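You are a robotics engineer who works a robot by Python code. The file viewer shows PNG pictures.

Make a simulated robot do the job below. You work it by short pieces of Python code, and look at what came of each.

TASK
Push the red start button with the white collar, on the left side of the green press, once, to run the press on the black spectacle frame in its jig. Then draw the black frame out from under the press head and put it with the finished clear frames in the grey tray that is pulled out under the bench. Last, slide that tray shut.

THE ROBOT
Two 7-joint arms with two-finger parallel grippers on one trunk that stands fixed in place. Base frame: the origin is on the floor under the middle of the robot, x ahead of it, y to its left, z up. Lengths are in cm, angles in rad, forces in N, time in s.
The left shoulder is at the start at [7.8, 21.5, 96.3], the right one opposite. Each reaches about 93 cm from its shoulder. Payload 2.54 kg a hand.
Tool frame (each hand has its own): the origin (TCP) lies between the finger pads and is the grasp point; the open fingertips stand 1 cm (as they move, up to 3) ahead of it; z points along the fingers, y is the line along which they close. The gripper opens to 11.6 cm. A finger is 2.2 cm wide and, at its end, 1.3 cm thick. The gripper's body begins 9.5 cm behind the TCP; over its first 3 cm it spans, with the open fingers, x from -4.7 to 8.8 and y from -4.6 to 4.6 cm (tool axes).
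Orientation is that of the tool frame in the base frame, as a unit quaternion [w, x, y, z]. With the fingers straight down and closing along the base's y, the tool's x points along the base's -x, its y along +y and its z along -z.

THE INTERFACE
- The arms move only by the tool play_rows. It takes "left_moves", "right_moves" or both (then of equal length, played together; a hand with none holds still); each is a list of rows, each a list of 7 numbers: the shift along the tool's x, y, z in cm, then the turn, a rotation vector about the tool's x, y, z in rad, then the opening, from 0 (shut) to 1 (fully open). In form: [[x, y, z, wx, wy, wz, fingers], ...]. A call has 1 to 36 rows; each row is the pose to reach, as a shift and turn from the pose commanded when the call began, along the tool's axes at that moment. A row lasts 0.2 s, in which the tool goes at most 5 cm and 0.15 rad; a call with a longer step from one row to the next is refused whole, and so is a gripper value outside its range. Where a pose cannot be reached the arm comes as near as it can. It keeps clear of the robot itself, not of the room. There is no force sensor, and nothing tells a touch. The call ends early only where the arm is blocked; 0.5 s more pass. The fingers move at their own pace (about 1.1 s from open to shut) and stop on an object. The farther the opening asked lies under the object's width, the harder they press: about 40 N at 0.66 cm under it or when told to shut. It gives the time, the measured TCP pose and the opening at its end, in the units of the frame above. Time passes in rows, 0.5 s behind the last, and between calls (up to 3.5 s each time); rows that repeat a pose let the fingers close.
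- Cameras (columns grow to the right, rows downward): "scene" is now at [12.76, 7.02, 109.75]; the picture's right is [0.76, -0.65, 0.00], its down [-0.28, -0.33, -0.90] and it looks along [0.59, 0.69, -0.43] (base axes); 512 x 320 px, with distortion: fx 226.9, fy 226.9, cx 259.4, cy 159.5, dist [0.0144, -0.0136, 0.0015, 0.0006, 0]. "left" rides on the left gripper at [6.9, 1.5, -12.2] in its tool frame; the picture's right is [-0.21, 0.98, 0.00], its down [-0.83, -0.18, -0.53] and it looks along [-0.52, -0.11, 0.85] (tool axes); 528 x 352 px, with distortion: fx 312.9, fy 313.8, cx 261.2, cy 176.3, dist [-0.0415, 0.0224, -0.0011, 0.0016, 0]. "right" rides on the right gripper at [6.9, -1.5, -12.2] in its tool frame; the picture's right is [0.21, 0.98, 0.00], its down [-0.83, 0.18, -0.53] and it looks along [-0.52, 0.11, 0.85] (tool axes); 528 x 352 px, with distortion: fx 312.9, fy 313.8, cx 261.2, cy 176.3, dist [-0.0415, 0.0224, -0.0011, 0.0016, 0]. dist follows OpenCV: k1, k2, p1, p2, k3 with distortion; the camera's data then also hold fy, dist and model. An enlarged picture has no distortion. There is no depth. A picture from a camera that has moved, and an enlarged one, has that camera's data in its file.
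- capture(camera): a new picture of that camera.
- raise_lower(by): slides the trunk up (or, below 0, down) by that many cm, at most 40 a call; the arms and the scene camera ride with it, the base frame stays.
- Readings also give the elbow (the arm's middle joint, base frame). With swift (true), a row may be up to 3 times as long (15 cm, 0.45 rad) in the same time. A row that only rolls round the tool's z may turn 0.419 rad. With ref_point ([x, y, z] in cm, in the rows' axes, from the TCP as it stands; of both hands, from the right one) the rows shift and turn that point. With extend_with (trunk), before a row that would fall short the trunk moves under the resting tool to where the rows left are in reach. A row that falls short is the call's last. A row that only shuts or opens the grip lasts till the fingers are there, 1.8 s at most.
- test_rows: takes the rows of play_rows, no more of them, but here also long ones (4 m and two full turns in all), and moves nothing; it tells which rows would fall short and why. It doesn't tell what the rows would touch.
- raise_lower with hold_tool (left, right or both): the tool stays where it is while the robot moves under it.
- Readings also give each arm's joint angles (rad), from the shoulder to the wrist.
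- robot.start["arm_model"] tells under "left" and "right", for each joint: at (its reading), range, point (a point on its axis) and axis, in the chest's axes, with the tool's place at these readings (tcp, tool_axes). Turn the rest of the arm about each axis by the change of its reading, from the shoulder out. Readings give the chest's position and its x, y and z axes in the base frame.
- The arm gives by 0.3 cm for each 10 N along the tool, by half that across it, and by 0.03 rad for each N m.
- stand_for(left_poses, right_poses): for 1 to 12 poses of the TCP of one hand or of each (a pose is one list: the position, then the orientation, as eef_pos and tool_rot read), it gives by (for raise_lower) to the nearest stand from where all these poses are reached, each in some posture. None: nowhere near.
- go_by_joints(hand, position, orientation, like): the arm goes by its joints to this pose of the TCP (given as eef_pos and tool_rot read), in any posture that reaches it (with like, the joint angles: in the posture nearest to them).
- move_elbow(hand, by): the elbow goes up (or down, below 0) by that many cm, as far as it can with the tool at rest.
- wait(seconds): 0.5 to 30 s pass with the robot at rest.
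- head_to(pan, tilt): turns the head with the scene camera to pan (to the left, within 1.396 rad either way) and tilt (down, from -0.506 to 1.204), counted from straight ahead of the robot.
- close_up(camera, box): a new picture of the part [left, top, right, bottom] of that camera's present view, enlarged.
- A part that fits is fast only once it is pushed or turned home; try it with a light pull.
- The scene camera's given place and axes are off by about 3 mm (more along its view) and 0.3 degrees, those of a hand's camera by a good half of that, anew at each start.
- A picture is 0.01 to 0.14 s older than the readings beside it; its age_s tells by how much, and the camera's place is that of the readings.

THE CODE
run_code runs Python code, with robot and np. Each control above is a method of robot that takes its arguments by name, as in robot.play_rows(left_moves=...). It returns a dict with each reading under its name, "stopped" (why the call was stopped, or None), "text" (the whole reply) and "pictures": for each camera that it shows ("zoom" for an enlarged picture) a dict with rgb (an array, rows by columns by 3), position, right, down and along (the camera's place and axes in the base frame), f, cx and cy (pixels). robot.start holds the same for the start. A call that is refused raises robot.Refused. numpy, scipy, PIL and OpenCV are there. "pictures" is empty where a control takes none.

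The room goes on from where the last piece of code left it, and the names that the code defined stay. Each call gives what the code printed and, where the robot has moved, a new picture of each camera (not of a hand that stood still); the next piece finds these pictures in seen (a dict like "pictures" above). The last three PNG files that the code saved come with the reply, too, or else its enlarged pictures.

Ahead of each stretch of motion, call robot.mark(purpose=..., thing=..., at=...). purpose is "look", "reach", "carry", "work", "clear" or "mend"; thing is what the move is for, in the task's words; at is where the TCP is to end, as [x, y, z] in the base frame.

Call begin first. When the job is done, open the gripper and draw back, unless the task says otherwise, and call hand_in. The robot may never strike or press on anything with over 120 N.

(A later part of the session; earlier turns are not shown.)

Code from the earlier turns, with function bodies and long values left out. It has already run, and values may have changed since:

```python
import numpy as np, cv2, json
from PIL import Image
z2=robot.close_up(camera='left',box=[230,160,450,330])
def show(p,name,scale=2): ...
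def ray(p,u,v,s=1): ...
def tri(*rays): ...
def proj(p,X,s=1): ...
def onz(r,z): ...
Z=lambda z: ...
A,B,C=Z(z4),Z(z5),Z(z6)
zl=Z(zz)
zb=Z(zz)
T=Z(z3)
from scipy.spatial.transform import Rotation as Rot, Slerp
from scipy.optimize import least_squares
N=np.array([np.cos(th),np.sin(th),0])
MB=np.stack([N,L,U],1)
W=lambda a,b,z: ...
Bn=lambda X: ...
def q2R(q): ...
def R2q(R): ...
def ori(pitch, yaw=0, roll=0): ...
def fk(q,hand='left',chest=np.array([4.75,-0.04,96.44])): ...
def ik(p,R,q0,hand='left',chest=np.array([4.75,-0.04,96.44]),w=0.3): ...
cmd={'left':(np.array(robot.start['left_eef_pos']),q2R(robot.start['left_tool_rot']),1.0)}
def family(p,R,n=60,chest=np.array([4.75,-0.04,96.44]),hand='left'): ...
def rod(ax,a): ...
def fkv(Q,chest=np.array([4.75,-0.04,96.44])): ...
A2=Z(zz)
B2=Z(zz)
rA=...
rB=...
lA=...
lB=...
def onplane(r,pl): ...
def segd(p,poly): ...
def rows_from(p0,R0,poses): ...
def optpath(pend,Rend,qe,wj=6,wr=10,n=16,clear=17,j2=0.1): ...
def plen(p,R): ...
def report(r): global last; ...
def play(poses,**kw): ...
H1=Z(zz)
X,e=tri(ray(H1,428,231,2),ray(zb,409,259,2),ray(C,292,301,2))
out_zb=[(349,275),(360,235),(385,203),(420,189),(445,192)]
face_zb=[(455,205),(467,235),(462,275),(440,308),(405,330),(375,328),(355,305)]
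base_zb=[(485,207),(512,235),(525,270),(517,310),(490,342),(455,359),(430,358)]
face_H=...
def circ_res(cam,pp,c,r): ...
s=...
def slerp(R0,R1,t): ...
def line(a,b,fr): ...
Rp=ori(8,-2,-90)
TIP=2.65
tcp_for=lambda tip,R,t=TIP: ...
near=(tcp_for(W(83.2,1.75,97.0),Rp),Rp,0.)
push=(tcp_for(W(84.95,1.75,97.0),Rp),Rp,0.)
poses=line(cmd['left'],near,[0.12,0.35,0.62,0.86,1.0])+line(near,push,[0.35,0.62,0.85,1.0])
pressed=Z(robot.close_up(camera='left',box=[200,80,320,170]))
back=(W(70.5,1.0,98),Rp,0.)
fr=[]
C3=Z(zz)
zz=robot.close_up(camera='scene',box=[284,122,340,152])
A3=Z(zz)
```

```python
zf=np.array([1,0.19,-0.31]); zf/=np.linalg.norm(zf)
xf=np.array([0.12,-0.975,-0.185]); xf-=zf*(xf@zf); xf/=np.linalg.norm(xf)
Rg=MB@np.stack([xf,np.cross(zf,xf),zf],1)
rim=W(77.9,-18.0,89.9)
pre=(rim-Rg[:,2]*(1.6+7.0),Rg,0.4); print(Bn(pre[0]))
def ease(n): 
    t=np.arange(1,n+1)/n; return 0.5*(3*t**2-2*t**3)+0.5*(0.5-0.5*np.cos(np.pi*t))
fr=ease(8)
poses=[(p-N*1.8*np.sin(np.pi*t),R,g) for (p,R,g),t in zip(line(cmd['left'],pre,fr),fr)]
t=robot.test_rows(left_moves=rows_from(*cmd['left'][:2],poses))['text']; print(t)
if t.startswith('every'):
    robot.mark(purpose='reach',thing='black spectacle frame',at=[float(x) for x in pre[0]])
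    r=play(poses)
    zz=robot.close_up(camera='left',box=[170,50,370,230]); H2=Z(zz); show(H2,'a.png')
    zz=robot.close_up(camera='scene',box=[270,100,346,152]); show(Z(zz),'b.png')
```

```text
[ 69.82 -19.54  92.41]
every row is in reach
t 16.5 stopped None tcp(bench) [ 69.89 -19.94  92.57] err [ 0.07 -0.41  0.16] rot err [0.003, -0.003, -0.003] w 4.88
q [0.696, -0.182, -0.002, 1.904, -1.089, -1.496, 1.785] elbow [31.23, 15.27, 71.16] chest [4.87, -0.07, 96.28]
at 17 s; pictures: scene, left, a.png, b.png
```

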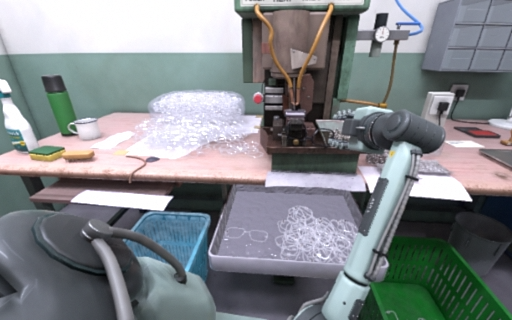

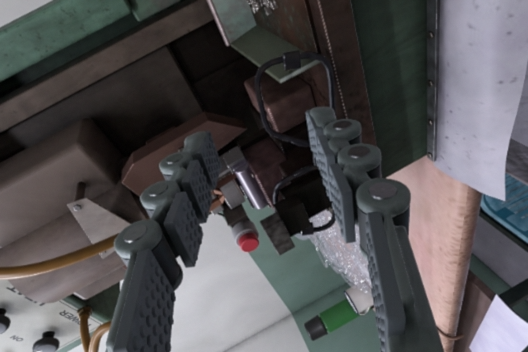

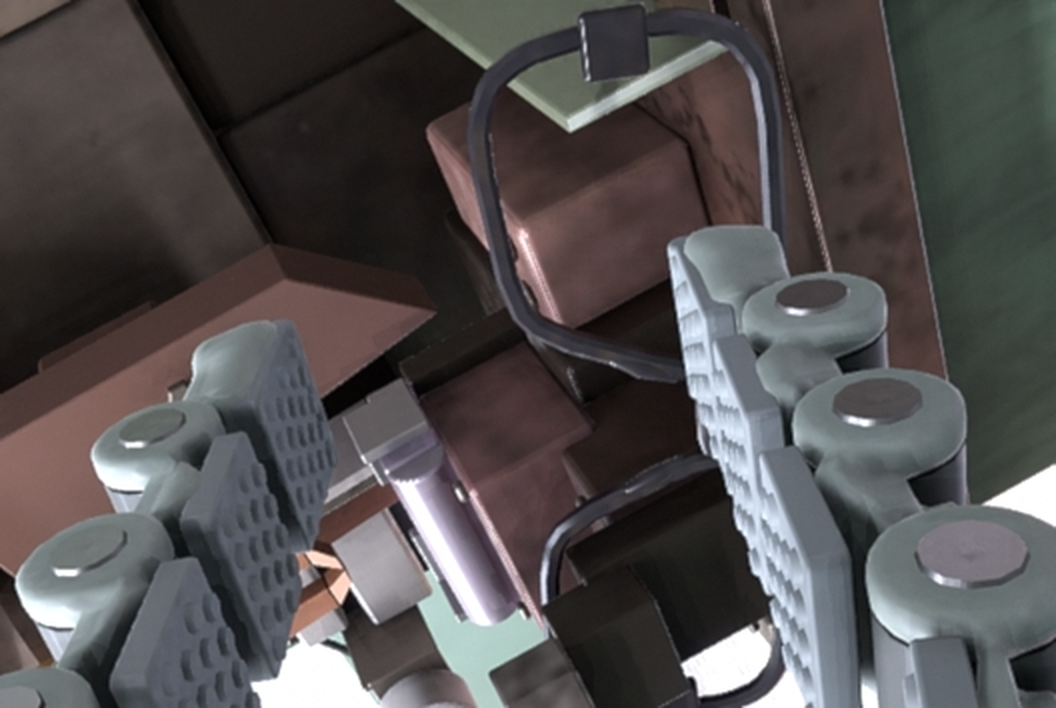

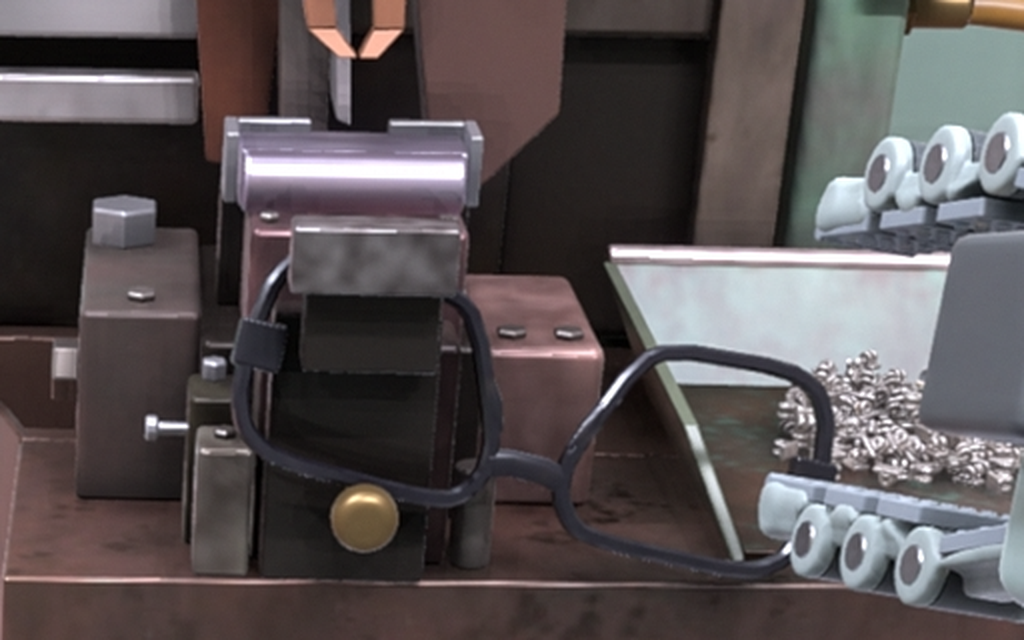

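```python
def showg(p,name,scale=2,g=0.55):
    im=Image.fromarray((255*(p['rgb']/255.)**g).astype(np.uint8)); im.resize((int(im.width*scale),int(im.height*scale)),Image.LANCZOS).save(name)
zz=robot.close_up(camera='left',box=[240,160,360,260]); H3=Z(zz); showg(H3,'a.png')
showg(B2,'b.png'); showg(A,'c.png')
```

```text
at 17 s; pictures: a.png, b.png, c.png
```

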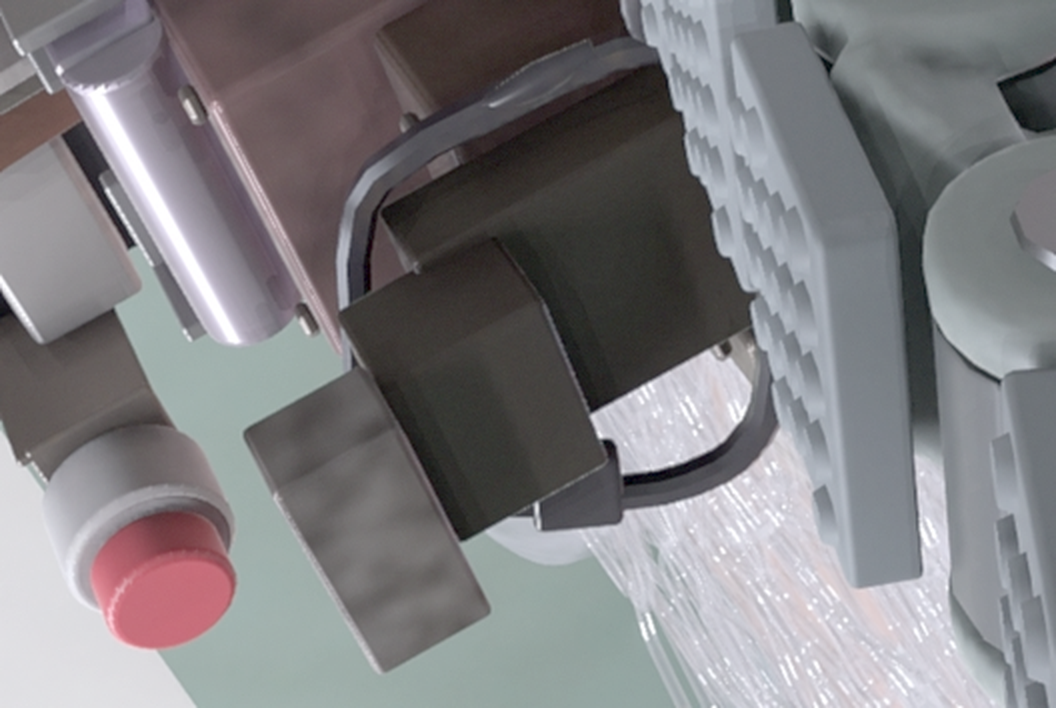

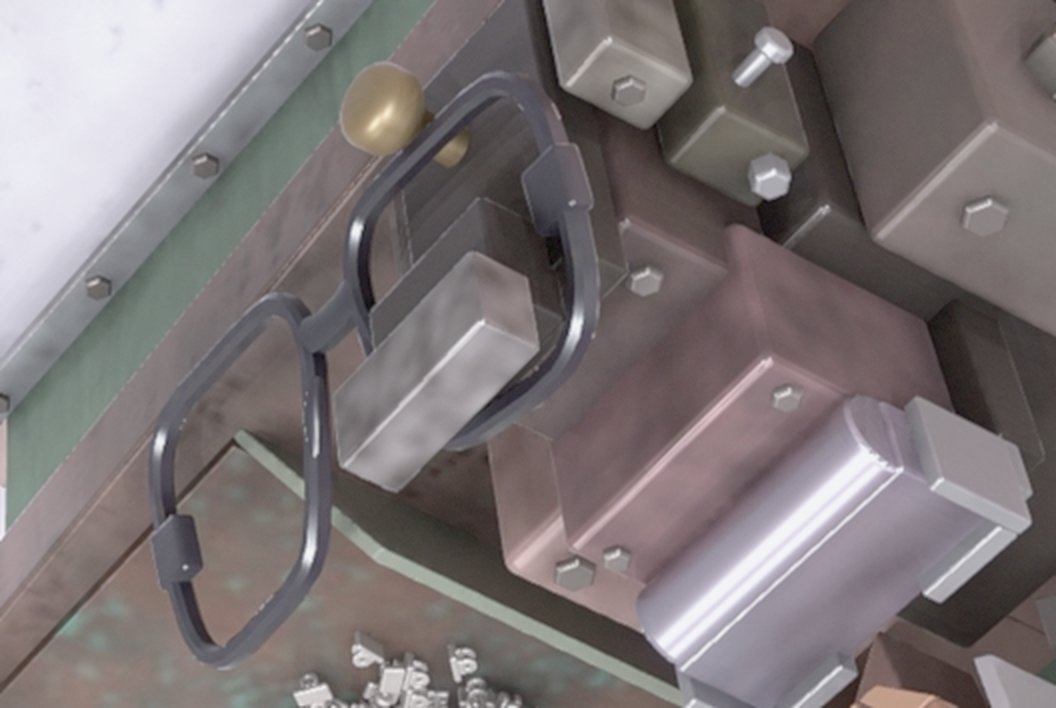

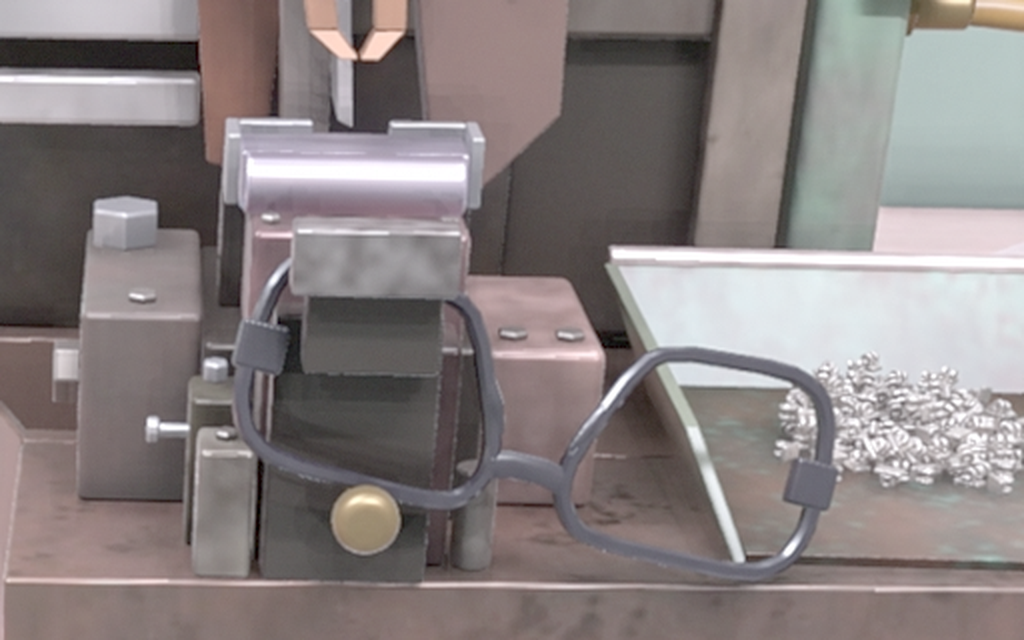

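```python
def adj(cam,x):
    c=dict(cam); Rm=Rot.from_rotvec(x[3:6]).as_matrix()
    c['position']=cam['position']+x[:3]
    for k in('right','down','along'): c[k]=Rm@cam[k]
    return c
# boxes: a0,a1,bR,bL,z0,z1
def cor(B_,s): return W(B_[0 if s[0]=='f' else 1],B_[2 if s[1]=='r' else 3],B_[4 if s[2]=='b' else 5])
obs=[('H3',0,'krt',245,433),('H3',0,'krb',357,367),('H3',0,'frt',277,497),('H3',0,'frb',388,428),('H3',0,'flt',383,672),('H3',0,'flb',491,611),
('H3',1,'krt',341,314),('H3',1,'krb',497,238),('H3',1,'frb',535,291),('H3',1,'flb',606,462),('H3',2,'krt',383,209),('H3',2,'frt',416,270),
('B2',0,'flt',484,321),('B2',0,'flb',471,252),('B2',0,'klt',538,346),('B2',0,'klb',527,279),('B2',0,'frt',339,463),('B2',0,'krt',396,491),('B2',0,'frb',334,393),
('B2',1,'flb',482,199),('B2',1,'klt',560,318),
('A',0,'flt',293,230),('A',0,'frt',462,231),('A',0,'flb',291,295),('A',0,'frb',459,298),('A',1,'flb',302,372),('A',1,'frb',438,375),('A',2,'flb',264,578),('A',2,'frb',425,581)]
extra={'hingeR':[('H2',616,42),('A2',882,365),('B2',174,545)],
 'knee':[('H2',570,130),('A2',706,280),('B2',380,553)],
 'brass':[('A2',220,414),('B2',383,109)]}
def cams(x):
    return {'H3':H3,'H2':H2,'B2':adj(B2,x[:6]),'A':adj(A,x[6:12]),'A2':adj(A2,x[6:12])}
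def f(x):
    cm=cams(x); Bx=x[12:30].reshape(3,6); r=[]
    for c,i,s,u,v in obs: r+=list((proj(cm[c],cor(Bx[i],s),2)-[u,v])/2.5)
    for j,(k,o) in enumerate(extra.items()):
        for c,u,v in o: r+=list((proj(cm[c],W(*x[30+3*j:33+3*j]),2)-[u,v])/4)
    r+=list(x[:3]/0.25)+list(x[3:6]/0.005)+list(x[6:9]/0.35)+list(x[9:12]/0.006)
    return r
x0=np.r_[np.zeros(12),74.1,75.15,-11.4,-7.8,92.35,93.8, 74.9,76.1,-11.2,-8.2,90.4,92.4, 75.8,77,-11.3,-7.7,84.6,91.3, 77.4,-20.2,87,80.3,-18.1,87.4,74.5,-9.7,87]
s=least_squares(f,x0); xs=s.x; BX=xs[12:30].reshape(3,6); print(BX,xs[30:].reshape(3,3),xs[:12].round(3).tolist(),np.abs(s.fun).max()); CM=cams(xs)
rH=[(680,372),(620,355),(560,338),(525,312),(505,265),(490,200),(480,130),(490,85),(520,57),(580,38),(660,22),(705,22),(745,50),(767,100),(773,170),(772,225)]
lH=[(655,52),(600,63),(520,97),(440,135),(385,175),(358,215),(352,290)]; lH2=[(630,490),(690,480),(735,455),(762,420),(760,380)]
FR={}
for nm,ca,others in (('right',rA,[('B2',rB),('H2',rH)]),('left',lA,[('B2',lB),('H3',lH[:6]+lH2)])):
    RA=[ray(CM['A2'],*u,2) for u in ca]; RO=[ray(CM[c],*u,2) for c,pp in others for u in pp]
    def f(x):
        PA=np.array([onplane(r,x) for r in RA]); return [segd(onplane(r,x),PA) for r in RO]
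    s=least_squares(f,[76,-0.1,0.3]); print(nm,s.x,np.abs(s.fun).round(2)); FR[nm]=(s.x,np.array([onplane(r,s.x) for r in RA]))
print(FR['left'][1]); print(np.array([onplane(ray(CM['B2'],*u,2),FR['left'][0]) for u in lB[:5]])); print(np.array([onplane(ray(H3,*u,2),FR['left'][0]) for u in lH[3:]]))
print(np.array([onplane(ray(H2,*u,2),FR['right'][0]) for u in rH]))
```

```text
[[ 73.72  74.72 -11.21  -7.67  92.49  93.88]
 [ 74.51  75.61 -11.08  -8.07  90.46  92.38]
 [ 75.52  76.6  -11.26  -7.52  85.09  91.39]] [[ 77.02 -20.17  87.13]
 [ 79.84 -17.84  87.58]
 [ 74.05  -9.64  87.17]] [-0.298, -0.034, -0.168, -0.004, 0.002, 0.003, 0.161, 0.084, 0.011, 0.003, -0.0, -0.001] 2.672496440965051
right [75.67 -0.23  0.32] [0.09 0.12 0.05 0.   0.02 0.11 0.06 0.06 0.04 0.09 0.03 0.   0.05 0.
 0.05 0.01 0.06 0.09 0.04 0.02 0.03 0.   0.01 0.02 0.04 0.11 0.1  0.08
 0.11 0.15 0.09 0.09 0.02 0.06]
left [75.53 -0.23  0.35] [0.05 0.12 0.04 0.   0.   0.05 0.03 0.05 0.06 0.01 0.05 0.09 0.04 0.04
 0.02 0.04 0.02 0.09 0.   0.05 0.05 0.02 0.   0.09]
[[ 76.43 -11.17  91.75]
 [ 76.17  -8.68  92.62]
 [ 75.91  -7.75  92.48]
 [ 75.58  -7.27  91.83]
 [ 75.16  -6.93  90.86]
 [ 74.71  -6.77  89.66]
 [ 74.51  -6.88  89.02]
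 [ 74.45  -7.4   88.52]
 [ 74.58  -8.72  88.04]
 [ 74.76 -10.12  87.64]
 [ 74.94 -11.38  87.35]
 [ 75.13 -12.07  87.47]
 [ 75.43 -12.51  88.03]
 [ 75.77 -12.56  88.97]
 [ 76.16 -12.29  90.27]
 [ 76.44 -11.96  91.29]
 [ 76.47 -11.48  91.66]]
[[ 76.48 -11.67  91.57]
 [ 76.4  -10.49  92.11]
 [ 76.21  -8.95  92.57]
 [ 75.99  -8.03  92.53]
 [ 75.66  -7.39  92.  ]]
[[ 76.22 -12.2   90.49]
 [ 76.4  -11.9   91.2 ]
 [ 76.47 -11.5   91.65]
 [ 76.41 -10.56  92.09]]
[[ 76.03 -14.4   88.12]
 [ 76.46 -15.09  88.97]
 [ 76.88 -15.76  89.81]
 [ 77.15 -16.43  90.17]
 [ 77.36 -17.36  90.15]
 [ 77.55 -18.52  89.92]
 [ 77.71 -19.66  89.61]
 [ 77.71 -20.27  89.18]
 [ 77.57 -20.51  88.58]
 [ 77.26 -20.46  87.63]
 [ 76.83 -20.27  86.44]
 [ 76.57 -20.03  85.81]
 [ 76.3  -19.41  85.39]
 [ 76.07 -18.55  85.31]
 [ 75.89 -17.42  85.55]
 [ 75.78 -16.51  85.84]]
at 17 s; pictures: none, as the robot has not moved
```

```python
from scipy.optimize import minimize
ringL=np.array([[76.48,-11.55,91.62],[76.40,-10.5,92.1],[76.2,-8.9,92.58],[75.95,-7.9,92.52],[75.6,-7.3,91.9],[75.16,-6.93,90.86],[74.71,-6.77,89.66],[74.51,-6.88,89.02],[74.45,-7.4,88.52],[74.58,-8.72,88.04],[74.76,-10.12,87.64],[74.94,-11.38,87.35],[75.13,-12.07,87.47],[75.43,-12.51,88.03],[75.77,-12.56,88.97],[76.18,-12.25,90.35],[76.42,-11.93,91.25],[76.48,-11.55,91.62]])
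ringR=FR['right'][1]
def dens(poly,d=0.2):
    o=[]
    for a,b in zip(poly[:-1],poly[1:]):
        n=max(1,int(np.linalg.norm(b-a)/d)); o+=[a+(b-a)*i/n for i in range(n)]
    return np.array(o)
hl=np.array([onplane(ray(CM['A2'],*u,2),FR['left'][0]) for u in [(42,128),(96,138),(88,188),(32,178),(42,128)]]); print('hinge',hl)
PTS=np.vstack([dens(ringL),dens(ringR,0.5),dens(hl),dens(hl)+[-0.15,0,0.05],dens(np.array([[75.45,-12.5,88.1],[75.7,-14.2,87.6]]),0.4)])
BOX=np.vstack([BX,[74.8,76.3,-7.4,-6.2,85,88.0],[77.6,90,-11.6,-6.5,85,90.3],[79.3,90,-11.6,-6.5,85,94.6],[74.7,95,-32,-1,83,85.0],[74.05,75.6,-9.85,-9.43,86.96,87.38]])
def sd(P_):
    c=(BOX[:,0::2]+BOX[:,1::2])/2;h=(BOX[:,1::2]-BOX[:,0::2])/2
    q_=np.abs(P_[:,None]-c[None])-h[None]
    d=np.linalg.norm(np.maximum(q_,0),axis=2)+np.minimum(q_.max(2),0)
    ds_=np.linalg.norm(P_-np.array([74.05,-9.64,87.17]),axis=1)-0.72
    return np.c_[d,ds_]-0.17
print('rest clearance',sd(PTS).min(0))
c0=np.array([75.45,-9.6,90.05])
def place(x,P_=PTS): return (P_-c0)@Rot.from_rotvec(x[3:]).as_matrix().T+c0+x[:3]
dirn=np.array([-0.7,0,0.714])
plans={}
for lean in (0,12,25):
    print('extra lean',lean); prev=np.zeros(6); out=[]
    for s_ in np.arange(0.5,6.1,0.5):
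        ln=np.radians(lean)*min(1,s_/2.5)
        mk=lambda y:np.r_[dirn*s_+np.array([0.714,0,0.7])*y[0]+[0,y[1],0],y[2],ln,y[3]]
        def cost(y):
            d=sd(place(mk(y))).min(1); return np.log(np.exp(-d/0.04).sum())*0.04+0.02*((y[:2]-py[:2])**2).sum()+1.0*((y[2:]-py[2:])**2).sum()
        py=np.zeros(4) if not out else out[-1][1]
        y=minimize(cost,py,method='Nelder-Mead',options=dict(xatol=1e-3,fatol=1e-4,initial_simplex=py+np.vstack([np.zeros(4),np.diag([.2,.2,.05,.05])]))).x
        out.append((mk(y),y)); print('  ',s_,mk(y)[:3],np.degrees(mk(y)[3:]).round(0),sd(place(mk(y))).min().round(2))
    plans[lean]=out
```

```text
hinge [[75.27 -6.8  91.25]
 [75.39 -7.62 91.07]
 [75.12 -7.53 90.37]
 [74.99 -6.67 90.54]
 [75.27 -6.8  91.25]]
rest clearance [ 0.92  0.23 -0.04  0.42  1.31  2.65  0.17  0.15 -0.01]
extra lean 0
   0.5 [-0.16  0.11  0.54] [-5.  0.  6.] 0.34
   1.0 [-0.3   0.24  1.11] [-10.   0.   5.] 0.58
   1.5 [-0.52  0.28  1.59] [-20.   0.  -1.] 0.61
   2.0 [-0.8   0.52  2.02] [-14.   0.  -1.] 0.56
   2.5 [-1.11  0.55  2.41] [-9.  0.  5.] 0.49
   3.0 [-1.07  0.5   3.15] [-12.   0.   1.] 0.46
   3.5 [-1.18  0.57  3.75] [-16.   0.  -5.] 0.57
   4.0 [-2.39  3.09  3.25] [-38.   0. -38.] 1.86
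   4.5 [ 4.05 21.88 10.27] [-41.   0. -77.] 18.27
code22:30: RuntimeWarning: divide by zero encountered in log
  d=sd(place(mk(y))).min(1); return np.log(np.exp(-d/0.04).sum())*0.04+0.02*((y[:2]-py[:2])**2).sum()+1.0*((y[2:]-py[2:])**2).sum()
scipy/optimize/_optimize.py:869: RuntimeWarning: invalid value encountered in subtract
  np.max(np.abs(fsim[0] - fsim[1:])) <= fatol):
   5.0 [ 9.38 35.   16.2 ] [ -53.    0. -181.] 30.75
   5.5 [ 9.03 35.   16.56] [ -53.    0. -181.] 30.87
   6.0 [ 8.68 35.   16.91] [ -53.    0. -181.] 30.99
extra lean 12
   0.5 [-0.14  0.1   0.56] [-4.  2.  7.] 0.33
   1.0 [-0.29  0.24  1.11] [-11.   5.   6.] 0.55
   1.5 [-0.49  0.27  1.62] [-20.   7.   0.] 0.6
   2.0 [-0.89  0.4   1.92] [-27.  10.   4.] 0.67
   2.5 [-1.03  0.68  2.49] [-30.  12.  11.] 0.64
   3.0 [-1.36  0.67  2.86] [-29.  12.  20.] 0.67
   3.5 [-1.69 -0.69  3.24] [-17.  12.  41.] 1.08
   4.0 [  6.48 -15.96  11.95] [-28.  12.  67.] 14.68
   4.5 [ 17.79 -22.01  23.74] [-38.  12.  82.] 27.23
   5.0 [ 19.37 -24.95  26.  ] [-60.  12. 103.] 30.38
   5.5 [ 19.02 -24.95  26.35] [-60.  12. 103.] 30.68
   6.0 [ 18.67 -24.95  26.71] [-60.  12. 103.] 30.83
extra lean 25
   0.5 [-0.18  0.08  0.52] [-6.  5.  7.] 0.32
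   1.0 [-0.25  0.23  1.16] [-12.  10.   7.] 0.53
   1.5 [-0.6   0.29  1.51] [-22.  15.  13.] 0.61
   2.0 [-0.74  0.5   2.07] [-35.  20.   5.] 0.78
   2.5 [-1.18  0.68  2.35] [-41.  25.  18.] 0.77
   3.0 [-1.35  0.71  2.87] [-30.  25.  24.] 0.72
   3.5 [-1.68  0.26  3.25] [-23.  25.  33.] 0.77
   4.0 [-1.62 -1.8   4.01] [-13.  25.  54.] 1.54
   4.5 [  7.48 -15.6   13.63] [-26.  25.  65.] 15.33
   5.0 [ 20.01 -23.99  26.62] [-41.  25.  80.] 30.56
   5.5 [ 19.66 -23.99  26.97] [-41.  25.  80.] 30.83
   6.0 [ 19.31 -23.99  27.33] [-41.  25.  80.] 31.07
at 17 s; pictures: none, as the robot has not moved
```

```python
def sync(r=None):
    r=r or last
    cmd['left']=(np.array(r['left_eef_pos']),q2R(r['left_tool_rot']),cmd['left'][2])
sync()
zf=np.array([1,0.23,-0.33]); zf/=np.linalg.norm(zf)
xf=np.array([0.15,-0.965,-0.215]); xf-=zf*(xf@zf); xf/=np.linalg.norm(xf)
Rg=MB@np.stack([xf,np.cross(zf,xf),zf],1)
rim=W(77.52,-18.25,90.0)
grasp=(rim-Rg[:,2]*1.6,Rg,0.16); print(Bn(grasp[0]))
mid=(grasp[0]-Rg[:,2]*2.6,Rg,0.16)
poses=line(cmd['left'],mid,[0.12,0.38,0.7,1.0])+line(mid,grasp,[0.4,0.72,0.92,1.0])
for i,g in enumerate([0.3,0.2,0.16,0.16]): poses[i]=(poses[i][0],poses[i][1],g)
t=robot.test_rows(left_moves=rows_from(*cmd['left'][:2],poses))['text']; print(t)
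if t.startswith('every'):
    robot.mark(purpose='reach',thing='black spectacle frame',at=[float(x) for x in grasp[0]])
    r=play(poses)
    zz=robot.close_up(camera='left',box=[200,70,350,200]); H4=Z(zz); showg(H4,'a.png',g=0.7)
    zz=robot.close_up(camera='scene',box=[280,108,350,152]); showg(Z(zz),'b.png',g=0.7)
    p0=np.array(r['left_eef_pos']);R0=q2R(r['left_tool_rot'])
    print([proj(H4,p0+R0@np.array([x,0,1.6]),2) for x in (2,1.1,0)])
```

```text
[ 76.04 -18.59  90.49]
every row is in reach
t 18.4 stopped None tcp(bench) [ 75.93 -18.37  90.48] err [-0.1   0.22 -0.01] rot err [-0.004, 0.004, -0.002] w 1.84
q [0.74, -0.106, 0.105, 1.765, -1.018, -1.414, 1.81] elbow [32.51, 17.81, 71.85] chest [4.87, -0.07, 96.28]
[array([391.61, 225.9 ]), array([415.76, 322.23]), array([443.27, 431.99])]
at 18 s; pictures: scene, left, a.png, b.png
```

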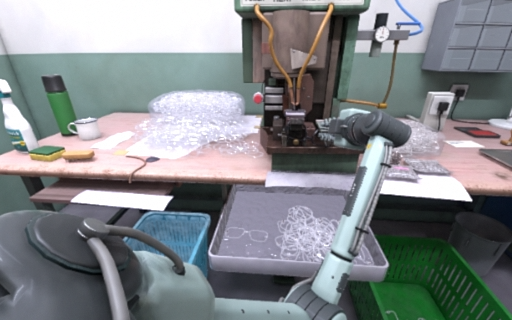

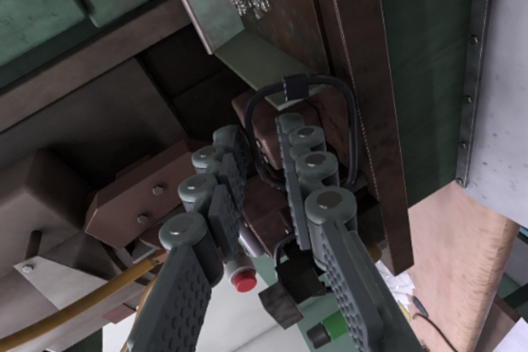

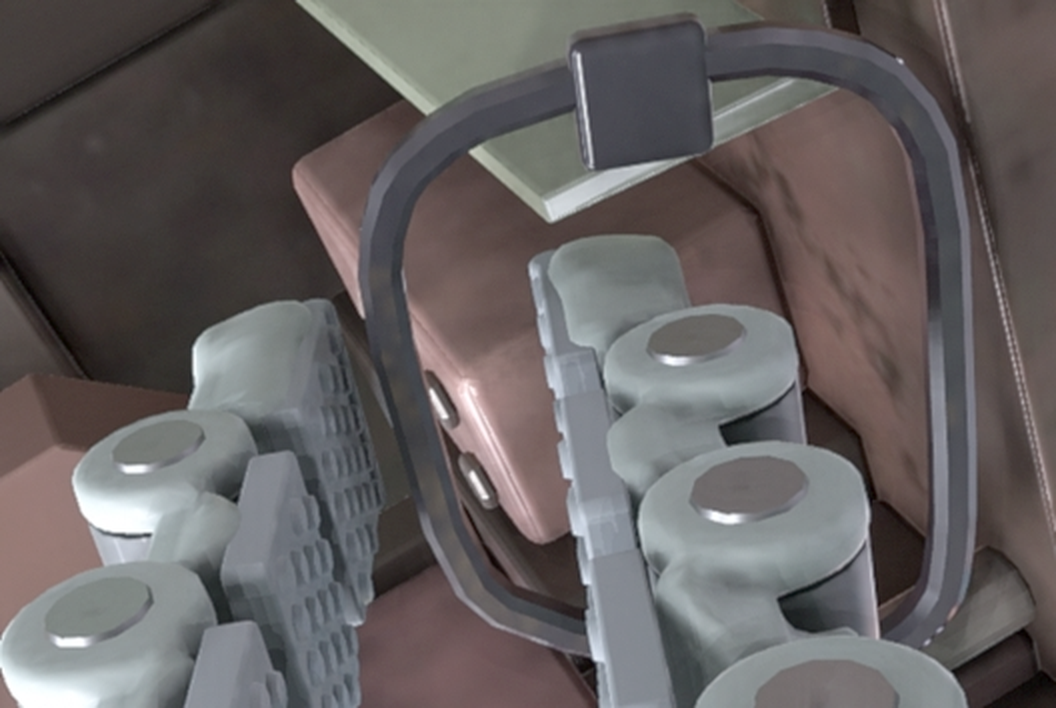

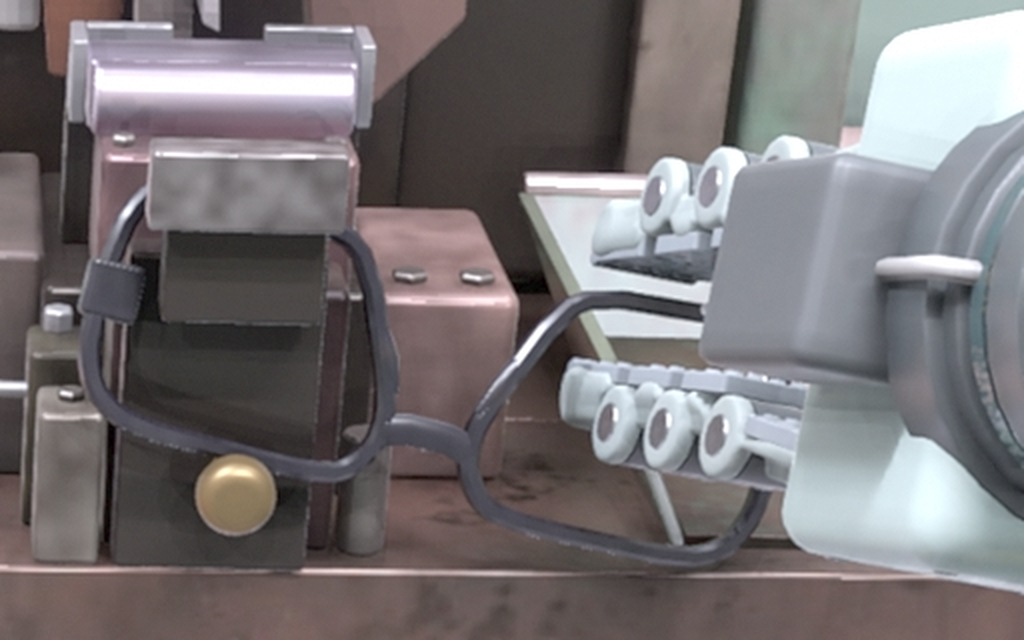

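```python
S4=Z(zz)
rH4=[(575,630),(520,612),(470,575),(440,520),(410,430),(388,330),(381,250),(400,180),(450,125),(510,100),(570,85),(720,52),(800,52),(880,75),(930,135),(946,230),(950,400),(948,540),(935,605)]
rS4=[(700,312),(650,301),(590,300),(560,320),(520,365),(480,420),(467,465),(480,505),(530,528),(610,547),(690,556),(735,535),(757,497)]
def fitring(camA,ca,others,x0):
    RA=[ray(camA,*u,2) for u in ca]; RO=[ray(c,*u,2) for c,pp in others for u in pp]
    def f(x):
        PA=np.array([onplane(r,x) for r in RA]); return [segd(onplane(r,x),PA) for r in RO]
    s=least_squares(f,x0); print(s.x,np.abs(s.fun).round(2)); return s.x,np.array([onplane(r,s.x) for r in RA])
pl,_=fitring(CM['A2'],rA,[(H4,rH4),(CM['B2'],rB)],[75.7,-.23,.32])
P4=np.array([onplane(ray(H4,*u,2),pl) for u in rH4])
p0=np.array(last['left_eef_pos']);R0=q2R(last['left_tool_rot'])
print(np.c_[P4,(P4@MB.T-p0)@R0][:9])
X,e=tri(ray(H4,551,220,2),ray(H2,570,130,2),ray(CM['A2'],706,280,2)); print('knee',Bn(X),e)
X,e=tri(ray(H4,643,97,2),ray(H2,616,42,2),ray(CM['A2'],882,365,2)); print('hinge',Bn(X),e)
# fingertip corner from hand and scene cameras
for nm,uh,us in(('upper far corner',(383,500),(592,260)),):
    X,e=tri(ray(H4,*uh,2),ray(adj(S4,xs[6:12]),*us,2)); print(nm,R0.T@(X-p0),e)
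```

```text
[75.65 -0.23  0.31] [0.1  0.11 0.2  0.23 0.24 0.21 0.21 0.19 0.16 0.14 0.09 0.09 0.02 0.04
 0.03 0.08 0.17 0.16 0.04 0.1  0.12 0.05 0.   0.03 0.14 0.08 0.05 0.05
 0.09 0.03 0.01 0.03 0.02 0.02 0.02 0.04 0.1 ]
[[ 76.81 -15.59  89.77  -2.4    0.78   1.61]
 [ 77.01 -15.98  90.14  -2.07   0.3    1.61]
 [ 77.22 -16.54  90.39  -1.55  -0.09   1.61]
 [ 77.37 -17.2   90.39  -0.9   -0.23   1.61]
 [ 77.54 -18.15  90.23   0.08  -0.29   1.62]
 [ 77.69 -19.1   89.99   1.07  -0.26   1.62]
 [ 77.76 -19.78  89.72   1.8   -0.14   1.63]
 [ 77.75 -20.28  89.32   2.36   0.16   1.64]
 [ 77.64 -20.55  88.77   2.72   0.66   1.65]]
knee [ 79.76 -17.85  87.66] [0.12, 0.03, 0.08]
hinge [ 77.12 -20.17  87.19] [0.12, 0.06, 0.06]
upper far corner [-1.2  -0.84  2.76] [0.05, 0.05]
at 18 s; pictures: none, as the robot has not moved
```

```python
robot.mark(purpose='reach',thing='black spectacle frame',at=[float(x) for x in p0-0.3*R0[:,1]])
pc,Rc,_=cmd['left']; pc=pc-0.3*Rc[:,1]
r=play([(pc,Rc,0.11),(pc,Rc,0.0)])
zz=robot.close_up(camera='left',box=[200,60,370,200]); H5=Z(zz); showg(H5,'a.png',g=0.7)
zz=robot.close_up(camera='scene',box=[280,108,350,152]); S5=Z(zz); showg(S5,'b.png',g=0.7)
```

```text
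t 19.3 stopped None tcp(bench) [ 76.02 -18.23  90.71] err [-0.11  0.4  -0.06] rot err [-0.001, 0.003, -0.001] w 0.41
q [0.745, -0.108, 0.105, 1.765, -1.018, -1.417, 1.805] elbow [32.97, 18.0, 72.06] chest [4.87, -0.07, 96.28]
at 19 s; pictures: scene, left, a.png, b.png
```

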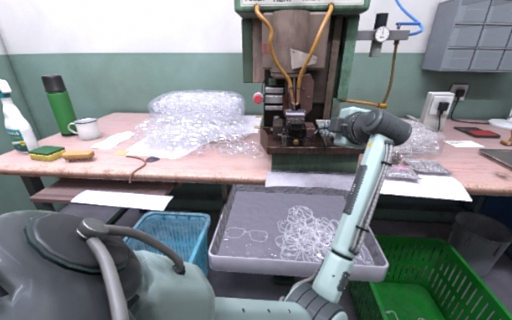

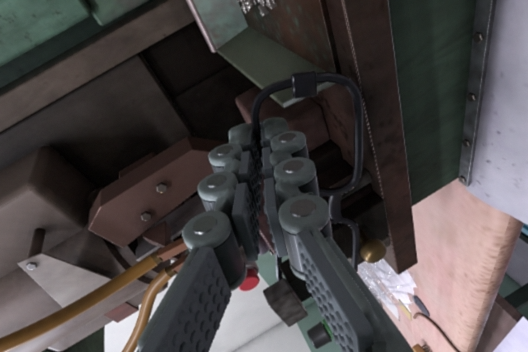

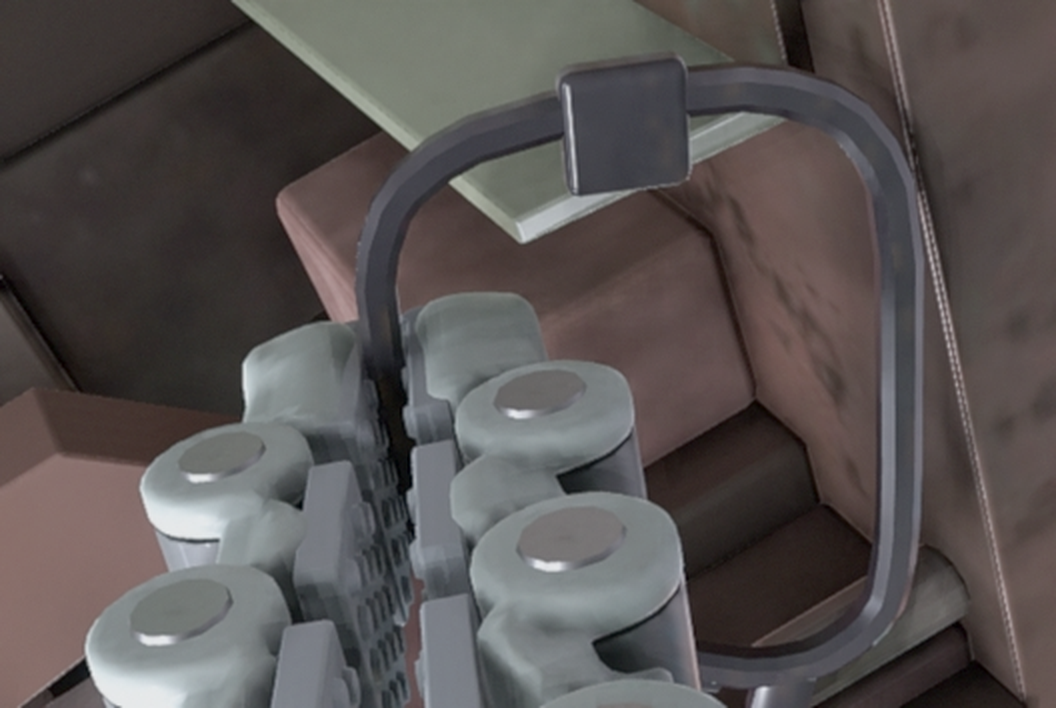

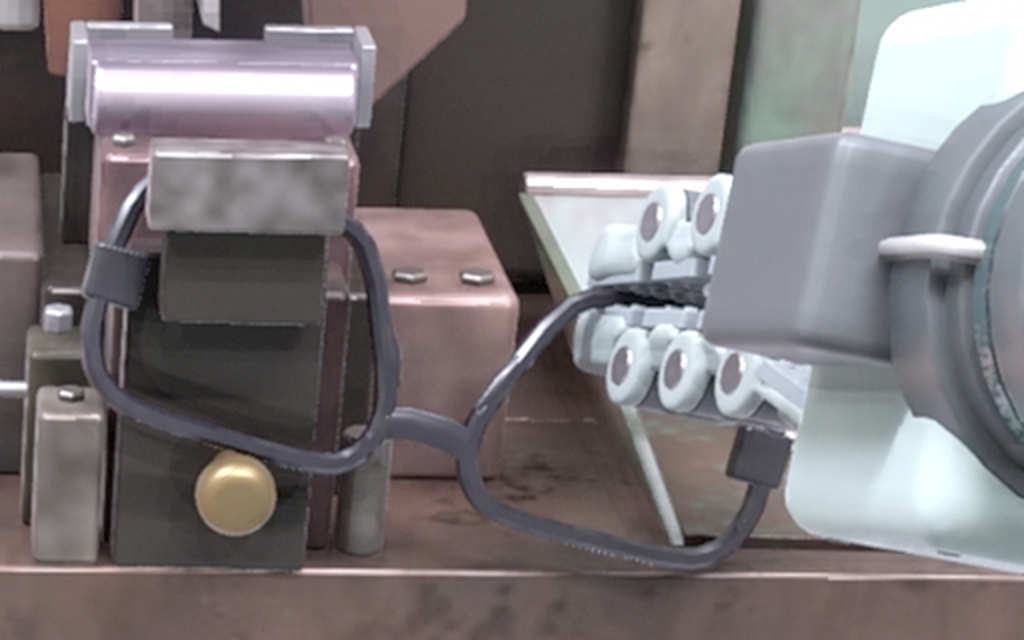

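```python
S5a=adj(S5,xs[6:12])
oS=[(148,185),(122,220),(93,330),(95,375),(120,402),(200,432),(280,455),(330,463),(365,448),(386,415),(389,360),(378,290),(365,238),(467,462),(480,415),(520,362),(560,318),(595,296),(480,505),(530,528),(610,547),(690,560),(730,545),(755,497)]
oH=[(378,300),(385,230),(415,175),(470,135),(550,115),(700,88),(770,85),(840,110),(885,170),(900,260),(900,420),(895,560),(875,620),(820,655),(760,668),(705,662)]
def projv(p,X,s=2):
    X=X-p['position']; c=np.c_[X@p['right'],X@p['down']]/(X@p['along'])[:,None]
    return (np.array([p['cx'],p['cy']])+p['f']*c+0.5)*s-0.5
def fitframe(views,x0,prior=True):
    def f(x):
        r=[]
        for cam,oo,sg in views:
            polys=[projv(cam,place(x,Q_)@MB.T) for Q_ in (ringL,ringR)]
            r+=[min(segd(np.array(u,float),pl_) for pl_ in polys)/sg for u in oo]
        return np.r_[r,(x-x0)[:3]/0.3,(x-x0)[3:]/0.04]
    s=least_squares(f,x0); print(s.x[:3],np.degrees(s.x[3:]).round(1),np.abs(s.fun).max()); return s.x
x_rest=fitframe([(adj(S4,xs[6:12]),rS4,3),(CM['A2'],lA[2:],4),(H4,rH4,12),(H3,lH+lH2,8)],np.zeros(6))
xg=fitframe([(S5a,oS,3),(H5,oH,12)],np.zeros(6))
print('clearance now',sd(place(xg)).min(0))
# path: lift with levelling and a little lean, then forward
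key=[]
prev=xg[:2].copy()
for dz,rl,ln in ((0.7,-3,3),(1.3,-7,7),(1.9,-10,11),(2.5,-12,15),(3.0,-12,18),(3.4,-12,20)):
    rot=np.radians([rl,ln,2])
    def cost(y):
        d=sd(place(np.r_[y,dz,rot])).min(1); return np.log(np.exp(-d/0.05).sum())*0.05+0.05*((y-prev)**2).sum()
    y=minimize(cost,prev,method='L-BFGS-B',bounds=[(prev[0]-0.7,prev[0]+0.1),(prev[1]-0.3,prev[1]+0.3)]).x; prev=y
    x=np.r_[y,dz,rot]; key.append(x); print(x[:3],sd(place(x)).min(0))
for da,dz in ((-2.6,3.7),(-3.6,3.8),(-5,3.8)):
    x=np.r_[da,prev[1],dz,np.radians([-12,21,2])]; key.append(x); print(x[:3],sd(place(x)).min(0))
```

```text
[-0.03 -0.02  0.02] [ 0.  -1.6  0. ] 1.6942294294217923
[ 0.11 -0.06  0.21] [ 1.4  0.2 -0.4] 1.9095382649258292
clearance now [ 0.93  0.19 -0.17  0.61  1.32  2.55  0.16  0.36  0.21]
[-0.34  0.16  0.7 ] [0.65 0.48 0.4  1.19 1.74 2.84 1.33 0.89 0.45]
[-0.24  0.34  1.3 ] [0.5  0.65 0.53 1.65 1.92 2.63 2.57 1.59 1.12]
[-0.34  0.5   1.9 ] [0.54 0.54 0.66 2.27 2.34 2.62 3.65 2.3  1.81]
[-0.73  0.61  2.5 ] [0.61 0.58 1.04 3.06 3.05 2.9  4.59 3.06 2.57]
[-0.63  0.68  3.  ] [0.66 0.7  1.24 3.55 3.29 2.73 5.11 3.62 3.12]
[-0.67  0.66  3.4 ] [0.64 0.81 1.54 4.   3.61 2.74 5.54 4.08 3.58]
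[-2.6   0.66  3.7 ] [0.26 1.72 3.03 5.31 5.27 4.66 6.24 5.05 4.54]
[-3.6   0.66  3.8 ] [0.86 2.46 3.83 6.07 6.11 5.67 6.73 5.69 5.16]
[-5.    0.66  3.8 ] [1.96 3.5  4.9  7.15 7.21 7.06 7.48 6.63 6.08]
at 19 s; pictures: none, as the robot has not moved
```

```python
key=[xg.copy()]+[np.r_[a_,b_,z_,np.radians([r_,l_,y_])] for a_,b_,z_,r_,l_,y_ in
 [(-0.22,0.14,0.7,-3,3,1),(-0.3,0.33,1.3,-7,7,2),(-0.42,0.5,1.9,-10,11,2),(-0.6,0.6,2.5,-12,15,2),(-0.75,0.66,3.05,-12,18,2),(-1.05,0.66,3.65,-12,20,2),(-1.9,0.66,4.25,-12,21,2),(-3.4,0.66,4.5,-12,21,2),(-5.5,0.66,4.4,-12,21,2)]]
for a_,b_ in zip(key[:-1],key[1:]): print([round(float(sd(place(a_+(b_-a_)*t)).min()),2) for t in (0.25,0.5,0.75,1)])
sync(); pg,Rgm,_=cmd['left']
def tcp_of(x):
    Rr=Rot.from_rotvec(x[3:]).as_matrix()@Rot.from_rotvec(xg[3:]).as_matrix().T
    return (MB@(Rr@(Bn(pg)-c0-xg[:3])+c0+x[:3]),MB@Rr@MB.T@Rgm,0.0)
allp=[tcp_of(x) for x in key[1:]]
print([Bn(p[0]) for p in allp])
t=robot.test_rows(left_moves=rows_from(*cmd['left'][:2],allp))['text']; print(t)
if t.startswith('every'):
    poses=[tcp_of(key[0]+(key[1]-key[0])*0.4)]+allp[:6]
    robot.mark(purpose='carry',thing='black spectacle frame',at=[float(x) for x in poses[-1][0]])
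    r=play(poses)
    zz=robot.close_up(camera='left',box=[200,60,440,340]); H6=Z(zz); showg(H6,'a.png',g=0.7)
    zz=robot.close_up(camera='scene',box=[275,92,350,140]); S6=Z(zz); showg(S6,'b.png',g=0.7)
```

```text
[-0.08, 0.03, 0.15, 0.27]
[0.34, 0.42, 0.49, 0.47]
[0.46, 0.48, 0.5, 0.5]
[0.49, 0.51, 0.52, 0.59]
[0.61, 0.62, 0.64, 0.61]
[0.56, 0.52, 0.47, 0.43]
[0.35, 0.38, 0.46, 0.53]
[0.56, 0.7, 0.93, 1.2]
[1.55, 1.92, 2.32, 2.72]
[array([ 75.94, -17.96,  91.82]), array([ 76.11, -17.66,  92.95]), array([ 76.1 , -17.4 ,  93.93]), array([ 76.04, -17.22,  94.75]), array([ 75.96, -17.17,  95.25]), array([ 75.71, -17.17,  95.82]), array([ 74.88, -17.17,  96.4 ]), array([ 73.38, -17.17,  96.65]), array([ 71.28, -17.17,  96.55])]
every row is in reach
t 21.0 stopped None tcp(bench) [ 75.74 -17.34  95.76] err [ 0.03 -0.17 -0.06] rot err [-0.003, 0.002, -0.002] w 0.41
q [1.103, -0.145, 0.29, 1.634, -0.949, -1.77, 1.705] elbow [39.54, 16.88, 82.34] chest [4.87, -0.08, 96.28]
at 21 s; pictures: scene, left, a.png, b.png
```

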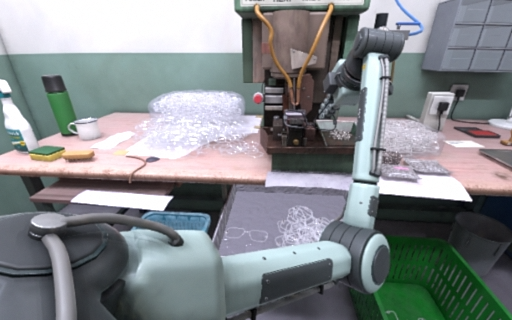

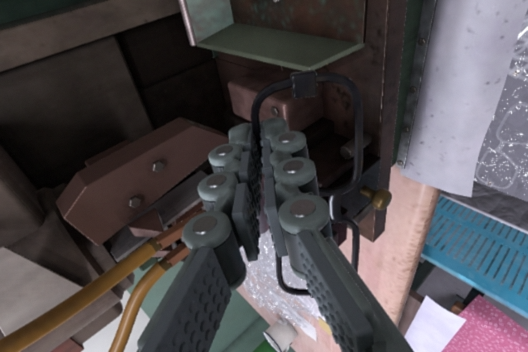

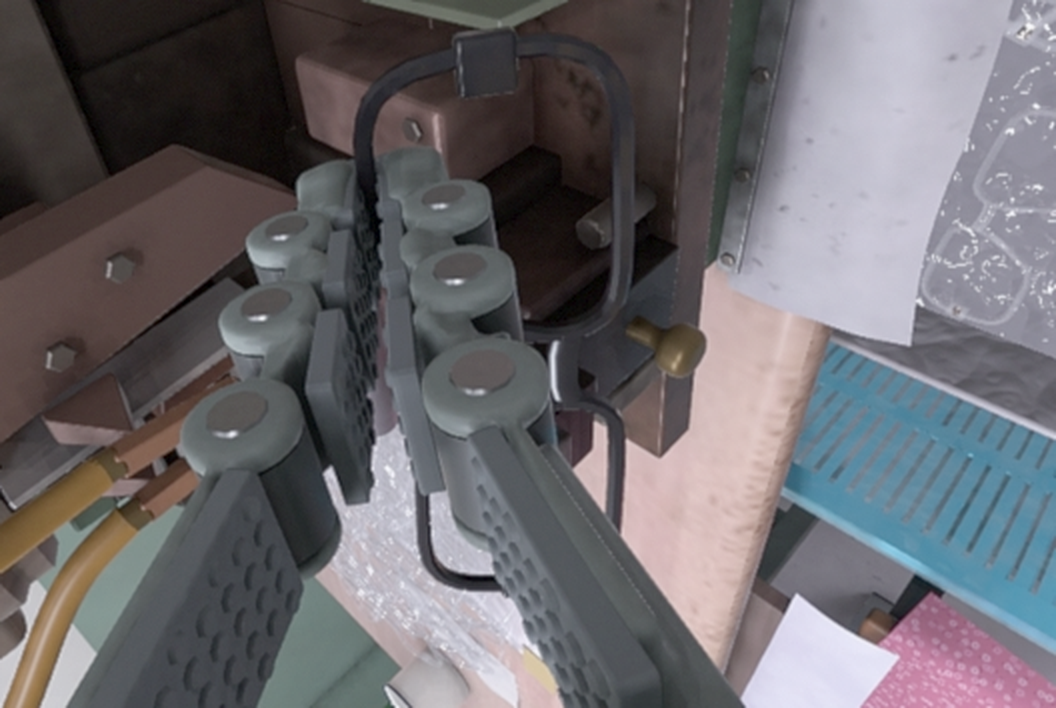

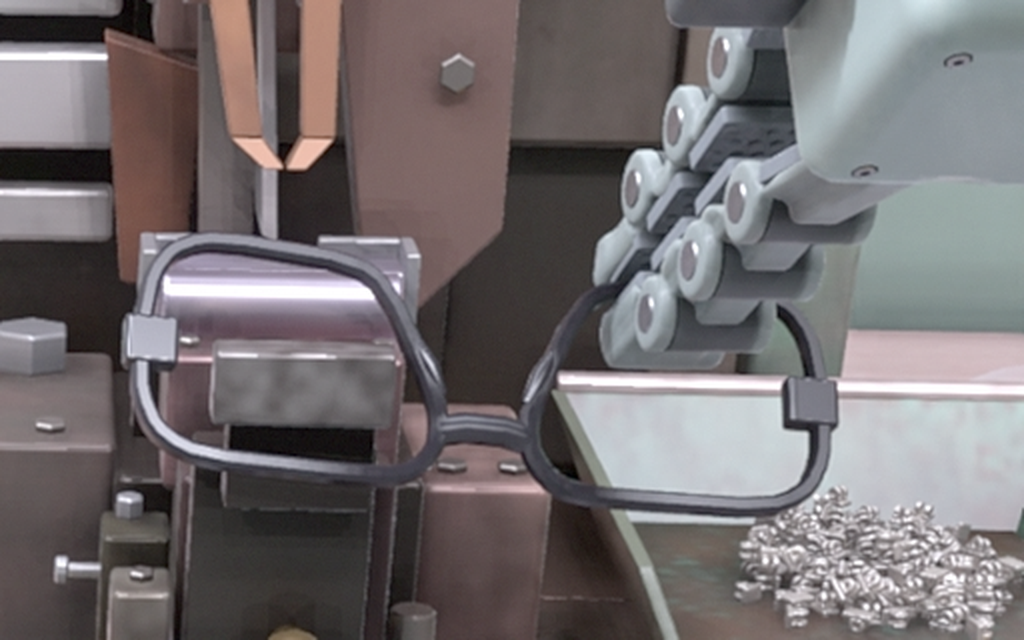

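```python
def rect(cam,z,ar=(55,102),br=(-40,18),sc=14):
    aa,bb=np.meshgrid(np.arange(ar[1],ar[0],-1/sc),np.arange(br[1],br[0],-1/sc),indexing='ij')
    X=np.stack([aa,bb,np.full_like(aa,z)],-1).reshape(-1,3)@MB.T
    uv=projv(cam,X,1).astype(np.float32).reshape(*aa.shape,2)
    im=cv2.remap(cam['rgb'],uv[...,0],uv[...,1],cv2.INTER_CUBIC)
    for a_ in range(int(np.ceil(ar[0]/5)*5),ar[1],5):
        y=int((ar[1]-a_)*sc); cv2.line(im,(0,y),(im.shape[1],y),(255,255,0),1); cv2.putText(im,str(a_),(2,y-2),0,0.45,(255,0,0),1)
    for b_ in range(int(np.ceil(br[0]/5)*5),br[1],5):
        x=int((br[1]-b_)*sc); cv2.line(im,(x,0),(x,im.shape[0]),(255,255,0),1); cv2.putText(im,str(b_),(x+2,14),0,0.45,(255,0,0),1)
    return im
Image.fromarray(np.hstack([rect(zl,53.5,sc=12),rect(T,53.5,sc=12)])).save('a.png')
X,e=tri(ray(H6,958,312,2),ray(T,178,176),ray(zl,567,308,2)); print(Bn(X),e)
zz=robot.close_up(camera='left',box=[400,60,528,260]); H7=Z(zz); showg(H7,'b.png',g=0.8)
showg(T,'c.png',g=0.5)
pn=np.array(last['left_eef_pos']);Rn=q2R(last['left_tool_rot'])
FT=(place(xg,np.vstack([ringL,ringR]))@MB.T-pg)@Rgm; print(FT.min(0),FT.max(0))
```

```text
[69.53  0.6  61.53] [4.66, 4.7, 0.77]
[-11.04  -0.65   1.49] [2.94 4.91 1.69]
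at 21 s; pictures: a.png, b.png, c.png
```

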